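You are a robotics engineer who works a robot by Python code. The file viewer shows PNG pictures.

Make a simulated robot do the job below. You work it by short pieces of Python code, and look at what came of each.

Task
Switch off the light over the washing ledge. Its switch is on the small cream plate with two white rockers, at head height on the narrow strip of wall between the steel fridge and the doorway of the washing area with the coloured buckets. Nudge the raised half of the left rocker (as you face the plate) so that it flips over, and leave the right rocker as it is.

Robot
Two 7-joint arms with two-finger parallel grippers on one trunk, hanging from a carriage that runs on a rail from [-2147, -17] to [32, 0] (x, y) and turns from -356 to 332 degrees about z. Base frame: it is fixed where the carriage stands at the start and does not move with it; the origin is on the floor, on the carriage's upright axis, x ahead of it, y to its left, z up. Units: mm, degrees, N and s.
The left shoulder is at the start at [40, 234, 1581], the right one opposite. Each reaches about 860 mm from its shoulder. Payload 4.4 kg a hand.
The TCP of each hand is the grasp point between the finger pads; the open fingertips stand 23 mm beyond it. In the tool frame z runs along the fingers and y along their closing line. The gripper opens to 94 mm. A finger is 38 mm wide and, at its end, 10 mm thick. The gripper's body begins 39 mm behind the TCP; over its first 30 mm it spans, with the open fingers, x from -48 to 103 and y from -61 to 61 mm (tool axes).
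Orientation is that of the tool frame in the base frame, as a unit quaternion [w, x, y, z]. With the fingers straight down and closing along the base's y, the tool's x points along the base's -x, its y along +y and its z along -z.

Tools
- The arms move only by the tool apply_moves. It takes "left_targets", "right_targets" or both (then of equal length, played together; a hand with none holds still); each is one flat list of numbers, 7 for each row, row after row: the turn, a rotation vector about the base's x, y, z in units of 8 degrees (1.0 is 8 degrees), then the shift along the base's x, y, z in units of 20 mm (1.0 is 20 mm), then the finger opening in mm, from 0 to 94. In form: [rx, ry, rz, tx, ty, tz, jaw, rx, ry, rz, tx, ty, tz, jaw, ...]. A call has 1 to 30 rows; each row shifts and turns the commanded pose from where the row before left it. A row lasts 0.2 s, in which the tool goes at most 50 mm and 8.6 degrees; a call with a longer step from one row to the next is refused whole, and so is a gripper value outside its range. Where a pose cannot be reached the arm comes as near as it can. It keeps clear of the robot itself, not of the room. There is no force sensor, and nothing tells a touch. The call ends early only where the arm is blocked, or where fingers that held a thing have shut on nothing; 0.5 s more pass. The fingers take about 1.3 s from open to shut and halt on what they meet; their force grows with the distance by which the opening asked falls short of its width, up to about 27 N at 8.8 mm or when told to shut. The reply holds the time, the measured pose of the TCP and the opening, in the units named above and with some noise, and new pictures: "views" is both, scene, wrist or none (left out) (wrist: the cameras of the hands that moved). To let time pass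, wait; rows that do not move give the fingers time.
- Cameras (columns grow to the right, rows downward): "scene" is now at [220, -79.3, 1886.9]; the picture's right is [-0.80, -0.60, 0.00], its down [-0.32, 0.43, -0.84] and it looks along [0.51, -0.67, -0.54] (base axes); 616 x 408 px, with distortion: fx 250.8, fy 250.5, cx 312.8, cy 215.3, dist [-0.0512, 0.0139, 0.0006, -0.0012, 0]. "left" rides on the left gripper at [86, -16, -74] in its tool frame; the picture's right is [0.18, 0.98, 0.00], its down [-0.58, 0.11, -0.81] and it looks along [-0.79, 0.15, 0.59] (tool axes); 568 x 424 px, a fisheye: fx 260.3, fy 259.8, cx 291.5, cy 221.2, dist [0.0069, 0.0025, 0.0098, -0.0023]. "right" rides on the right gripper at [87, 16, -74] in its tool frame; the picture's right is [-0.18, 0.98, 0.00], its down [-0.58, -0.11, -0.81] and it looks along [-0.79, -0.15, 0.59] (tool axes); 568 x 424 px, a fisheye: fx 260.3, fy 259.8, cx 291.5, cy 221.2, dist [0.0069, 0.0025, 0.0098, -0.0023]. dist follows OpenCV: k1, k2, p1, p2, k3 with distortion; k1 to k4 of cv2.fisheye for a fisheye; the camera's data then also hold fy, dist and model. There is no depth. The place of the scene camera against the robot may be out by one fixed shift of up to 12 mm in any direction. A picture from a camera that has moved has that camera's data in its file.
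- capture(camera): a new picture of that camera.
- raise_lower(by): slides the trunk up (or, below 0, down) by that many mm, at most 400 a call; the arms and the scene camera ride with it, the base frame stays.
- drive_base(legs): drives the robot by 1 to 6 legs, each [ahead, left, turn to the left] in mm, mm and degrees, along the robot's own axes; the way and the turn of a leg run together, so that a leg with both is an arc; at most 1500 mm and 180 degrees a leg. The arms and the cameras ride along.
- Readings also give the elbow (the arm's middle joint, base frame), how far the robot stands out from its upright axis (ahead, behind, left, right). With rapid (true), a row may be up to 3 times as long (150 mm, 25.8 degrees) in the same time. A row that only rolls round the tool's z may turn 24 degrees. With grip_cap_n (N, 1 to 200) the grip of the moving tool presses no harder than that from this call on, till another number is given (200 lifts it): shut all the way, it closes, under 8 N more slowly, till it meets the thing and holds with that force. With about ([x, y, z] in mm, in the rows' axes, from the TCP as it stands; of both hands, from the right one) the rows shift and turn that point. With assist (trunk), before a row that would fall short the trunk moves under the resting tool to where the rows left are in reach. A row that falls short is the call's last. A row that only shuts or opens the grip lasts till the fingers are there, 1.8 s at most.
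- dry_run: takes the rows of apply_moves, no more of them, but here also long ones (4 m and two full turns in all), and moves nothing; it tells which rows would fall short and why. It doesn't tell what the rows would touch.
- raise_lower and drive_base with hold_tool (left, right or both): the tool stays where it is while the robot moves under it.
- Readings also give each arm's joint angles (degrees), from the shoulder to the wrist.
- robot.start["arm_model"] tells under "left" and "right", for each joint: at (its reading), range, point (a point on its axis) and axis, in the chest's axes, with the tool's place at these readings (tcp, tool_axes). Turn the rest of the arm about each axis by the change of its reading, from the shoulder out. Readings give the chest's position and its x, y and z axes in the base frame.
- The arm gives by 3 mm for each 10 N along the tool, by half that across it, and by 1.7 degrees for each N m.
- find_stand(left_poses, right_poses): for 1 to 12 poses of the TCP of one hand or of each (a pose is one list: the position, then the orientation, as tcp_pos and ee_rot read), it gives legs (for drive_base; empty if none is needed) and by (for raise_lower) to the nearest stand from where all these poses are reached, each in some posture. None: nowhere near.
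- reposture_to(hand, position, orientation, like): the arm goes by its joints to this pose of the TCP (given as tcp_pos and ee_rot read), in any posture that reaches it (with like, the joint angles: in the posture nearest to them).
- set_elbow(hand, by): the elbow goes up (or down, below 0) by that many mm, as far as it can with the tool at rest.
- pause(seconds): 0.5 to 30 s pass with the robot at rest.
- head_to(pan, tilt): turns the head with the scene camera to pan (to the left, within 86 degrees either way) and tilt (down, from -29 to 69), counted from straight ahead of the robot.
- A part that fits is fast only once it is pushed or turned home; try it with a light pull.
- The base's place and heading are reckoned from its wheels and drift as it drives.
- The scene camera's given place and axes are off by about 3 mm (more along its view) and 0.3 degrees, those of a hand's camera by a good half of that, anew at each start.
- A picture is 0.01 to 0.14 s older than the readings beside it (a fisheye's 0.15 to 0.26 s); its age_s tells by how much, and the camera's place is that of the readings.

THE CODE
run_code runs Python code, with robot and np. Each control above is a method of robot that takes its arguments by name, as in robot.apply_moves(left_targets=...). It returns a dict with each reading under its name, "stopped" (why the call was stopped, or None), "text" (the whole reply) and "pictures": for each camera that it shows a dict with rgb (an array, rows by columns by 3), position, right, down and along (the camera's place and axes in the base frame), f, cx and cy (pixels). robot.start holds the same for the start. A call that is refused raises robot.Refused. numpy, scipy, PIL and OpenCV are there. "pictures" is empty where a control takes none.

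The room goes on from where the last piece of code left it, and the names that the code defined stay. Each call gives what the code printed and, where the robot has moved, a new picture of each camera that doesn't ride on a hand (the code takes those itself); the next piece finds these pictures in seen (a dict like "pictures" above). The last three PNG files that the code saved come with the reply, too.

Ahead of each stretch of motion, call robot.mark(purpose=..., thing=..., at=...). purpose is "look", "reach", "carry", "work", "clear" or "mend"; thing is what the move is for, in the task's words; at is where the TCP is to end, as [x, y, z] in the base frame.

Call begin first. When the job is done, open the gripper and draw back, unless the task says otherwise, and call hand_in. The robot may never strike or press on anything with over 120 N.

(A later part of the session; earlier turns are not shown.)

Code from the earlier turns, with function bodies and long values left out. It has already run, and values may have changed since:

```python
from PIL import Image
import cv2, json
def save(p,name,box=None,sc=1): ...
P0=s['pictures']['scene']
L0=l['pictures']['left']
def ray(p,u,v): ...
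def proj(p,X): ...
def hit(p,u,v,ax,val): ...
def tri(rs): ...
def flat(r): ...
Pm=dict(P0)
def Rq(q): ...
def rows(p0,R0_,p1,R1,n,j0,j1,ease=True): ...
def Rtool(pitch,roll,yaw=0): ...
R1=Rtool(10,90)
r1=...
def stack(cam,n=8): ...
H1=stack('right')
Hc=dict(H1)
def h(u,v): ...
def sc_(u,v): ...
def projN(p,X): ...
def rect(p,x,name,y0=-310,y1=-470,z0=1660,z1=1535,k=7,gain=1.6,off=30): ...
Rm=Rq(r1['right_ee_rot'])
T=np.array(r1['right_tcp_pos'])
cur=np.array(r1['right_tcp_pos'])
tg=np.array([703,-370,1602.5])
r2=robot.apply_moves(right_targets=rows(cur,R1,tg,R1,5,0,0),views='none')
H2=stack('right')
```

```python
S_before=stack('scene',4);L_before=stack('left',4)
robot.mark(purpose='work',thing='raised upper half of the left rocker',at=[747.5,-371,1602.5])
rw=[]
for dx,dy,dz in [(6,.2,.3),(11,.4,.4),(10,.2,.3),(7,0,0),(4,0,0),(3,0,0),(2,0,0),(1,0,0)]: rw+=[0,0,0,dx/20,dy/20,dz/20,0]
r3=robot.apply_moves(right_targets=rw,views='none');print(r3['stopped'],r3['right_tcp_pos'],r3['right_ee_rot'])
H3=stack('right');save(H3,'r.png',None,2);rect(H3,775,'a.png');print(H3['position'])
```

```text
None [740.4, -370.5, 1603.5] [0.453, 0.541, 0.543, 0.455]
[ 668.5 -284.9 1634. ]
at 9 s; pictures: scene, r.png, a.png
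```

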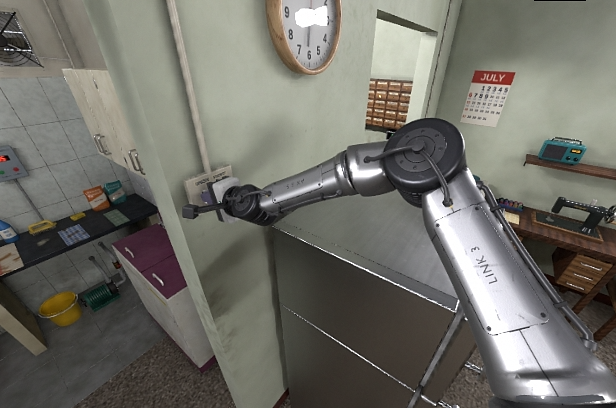

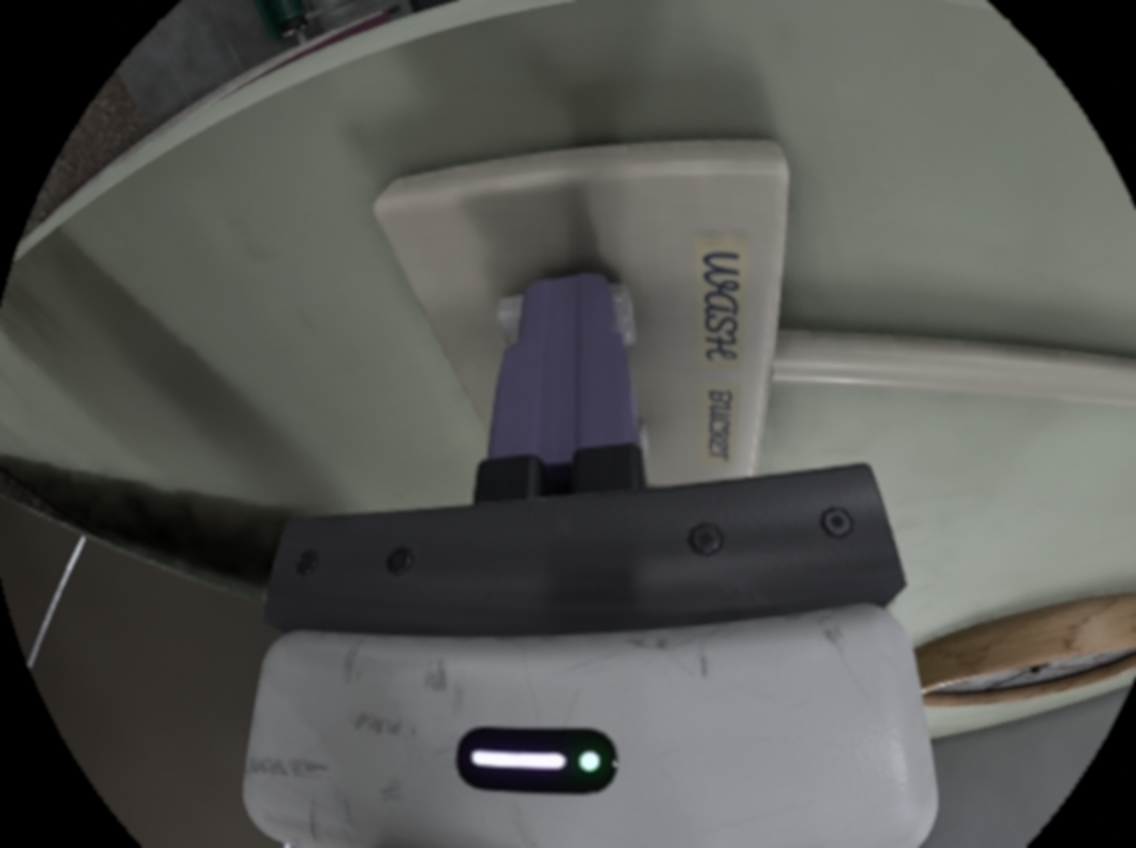

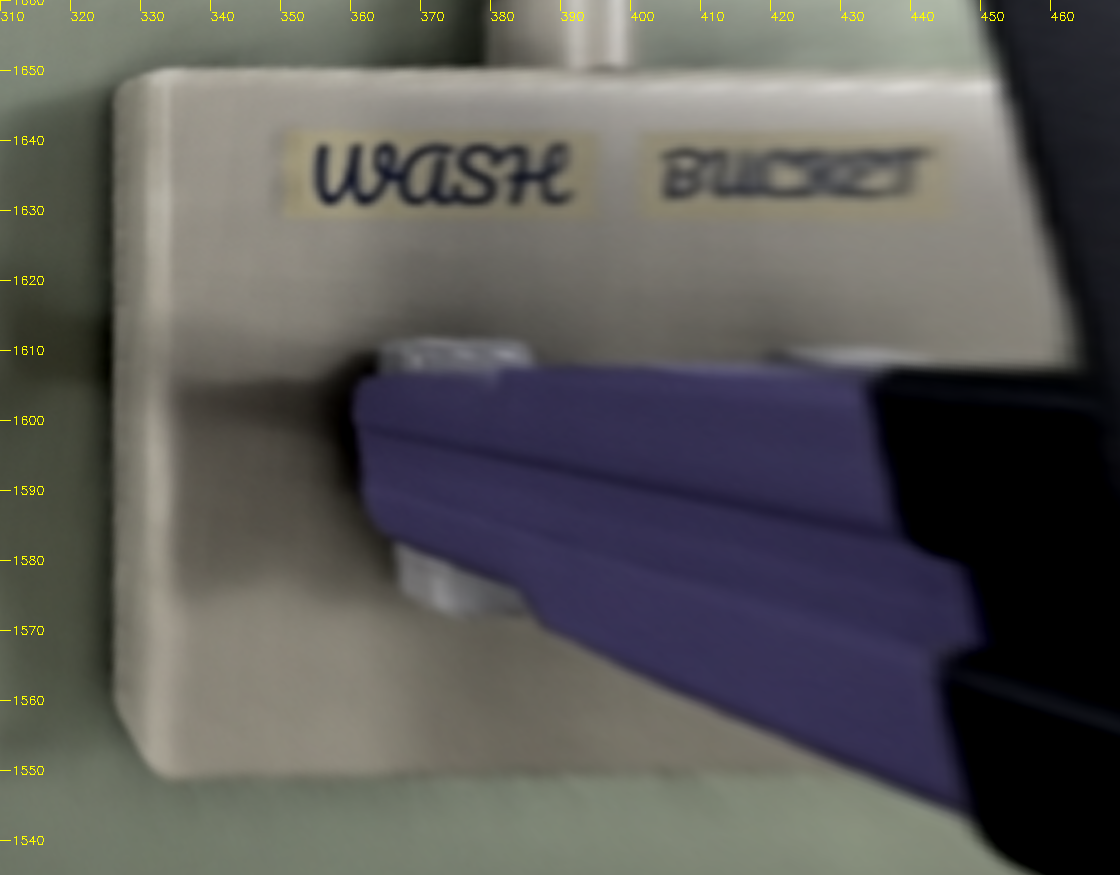

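```python
robot.mark(purpose='clear',thing='left rocker of the cream switch plate',at=[610,-371,1603])
rw=[]
for dx,j in [(8,0),(17,0),(23,20),(25,45),(25,70),(20,94),(14,94),(6,94)]: rw+=[0,0,0,-dx/20,0,0,j]
r4=robot.apply_moves(right_targets=rw,views='none');print(r4['text'])
H4=stack('right');rect(H4,775,'a.png')
S_after=stack('scene',4);L_after=stack('left',4)
Image.fromarray(np.hstack([S_before['rgb'][:,:260],S_after['rgb'][:,:260]]).astype(np.uint8)).resize((1040,816),Image.BICUBIC).save('b.png')
Image.fromarray(np.hstack([L_before['rgb'],L_after['rgb']]).astype(np.uint8)).save('c.png')
```

```text
clock: 11.2
left_tcp_pos: [523.9, 359.1, 1755.4]
left_ee_rot: [0.0, 0.0, 1.0, 0.001]
left_opening: 94.0
left_joint angles: [131.7, 44.8, -102.6, 72.4, -66.5, 115.1, -150.5]
left_elbow: [260.0, 476.9, 1764.3]
right_tcp_pos: [610.1, -369.6, 1603.9]
right_ee_rot: [0.456, 0.54, 0.541, 0.456]
right_opening: 94.0
right_joint angles: [-31.4, 131.1, 17.9, 114.1, 2.0, -38.1, -143.0]
right_elbow: [195.8, -511.2, 1781.7]
right joints allow a turn about the tool's z of: [360.0, -50.0]
trunk travel left (down, up): [-718.0, 52.0]
robot x, y, heading: [-3.8, 0.1, 0.1]
stands out: [643.0, 94.0, 550.0, 595.0]
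chest position: [-0.3, 0.1, 1580.8]
chest axes: [[1.0, 0.0, 0.0], [0.0, 1.0, 0.0], [0.0, 0.0, 1.0]]
head pan, tilt: [-52.9, 32.5]
at 11 s; pictures: scene, a.png, b.png, c.png
```

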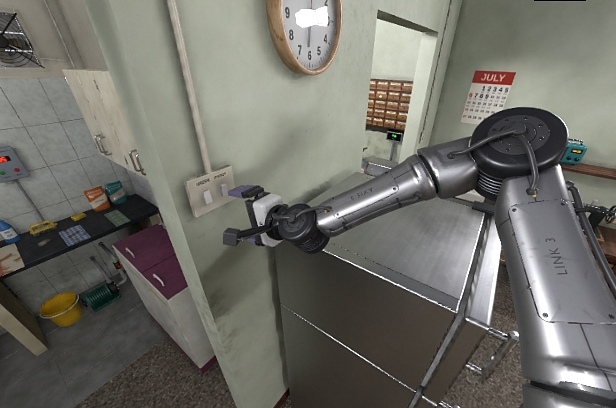

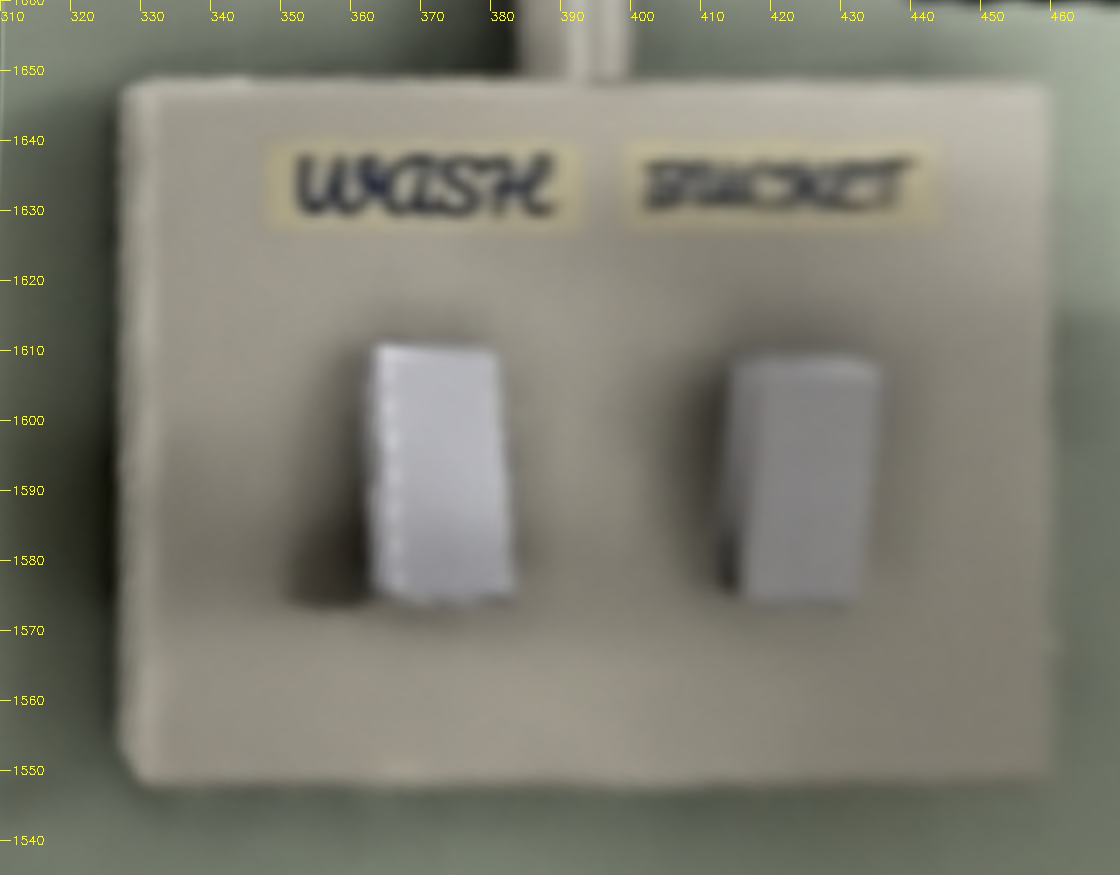

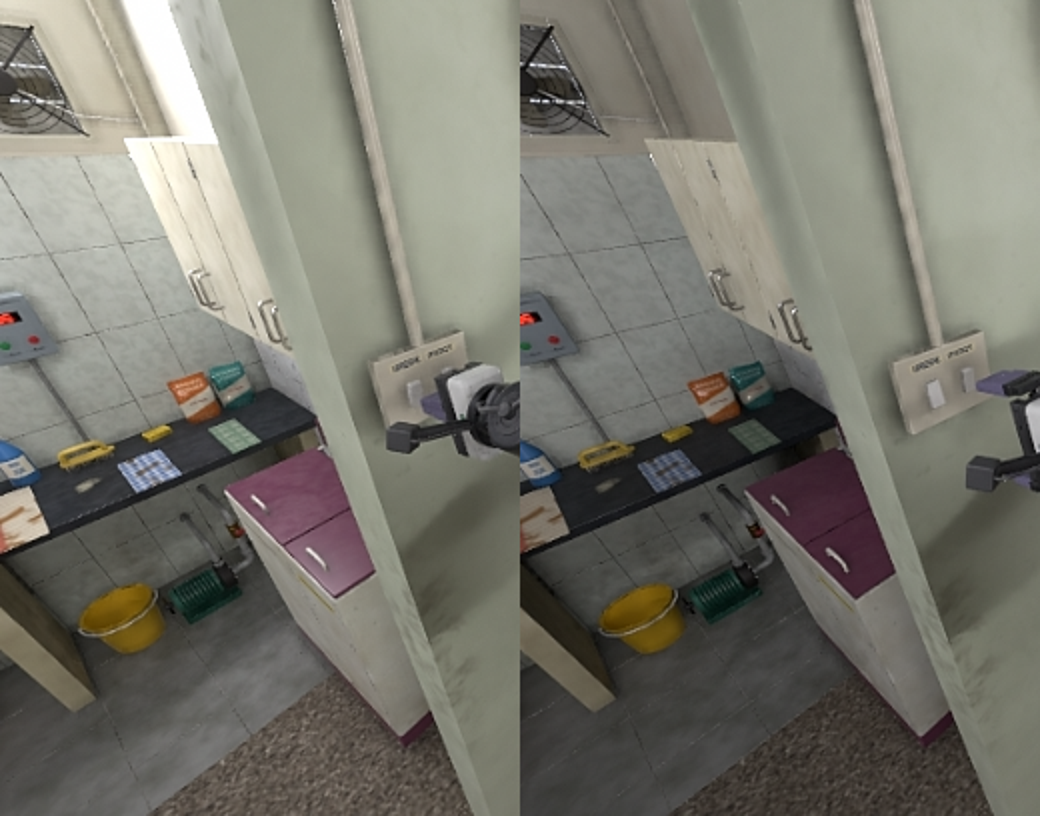

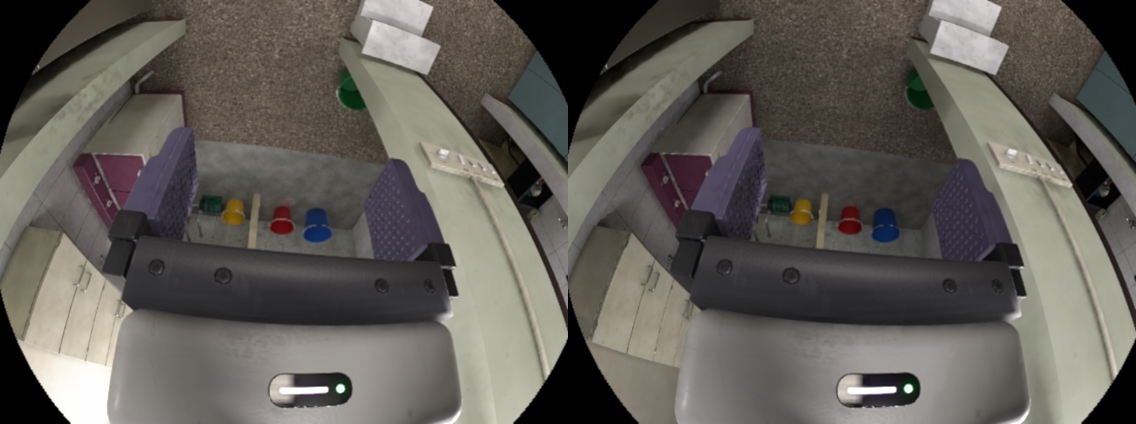

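Request:
hand_in()

```text
Handed in.
```

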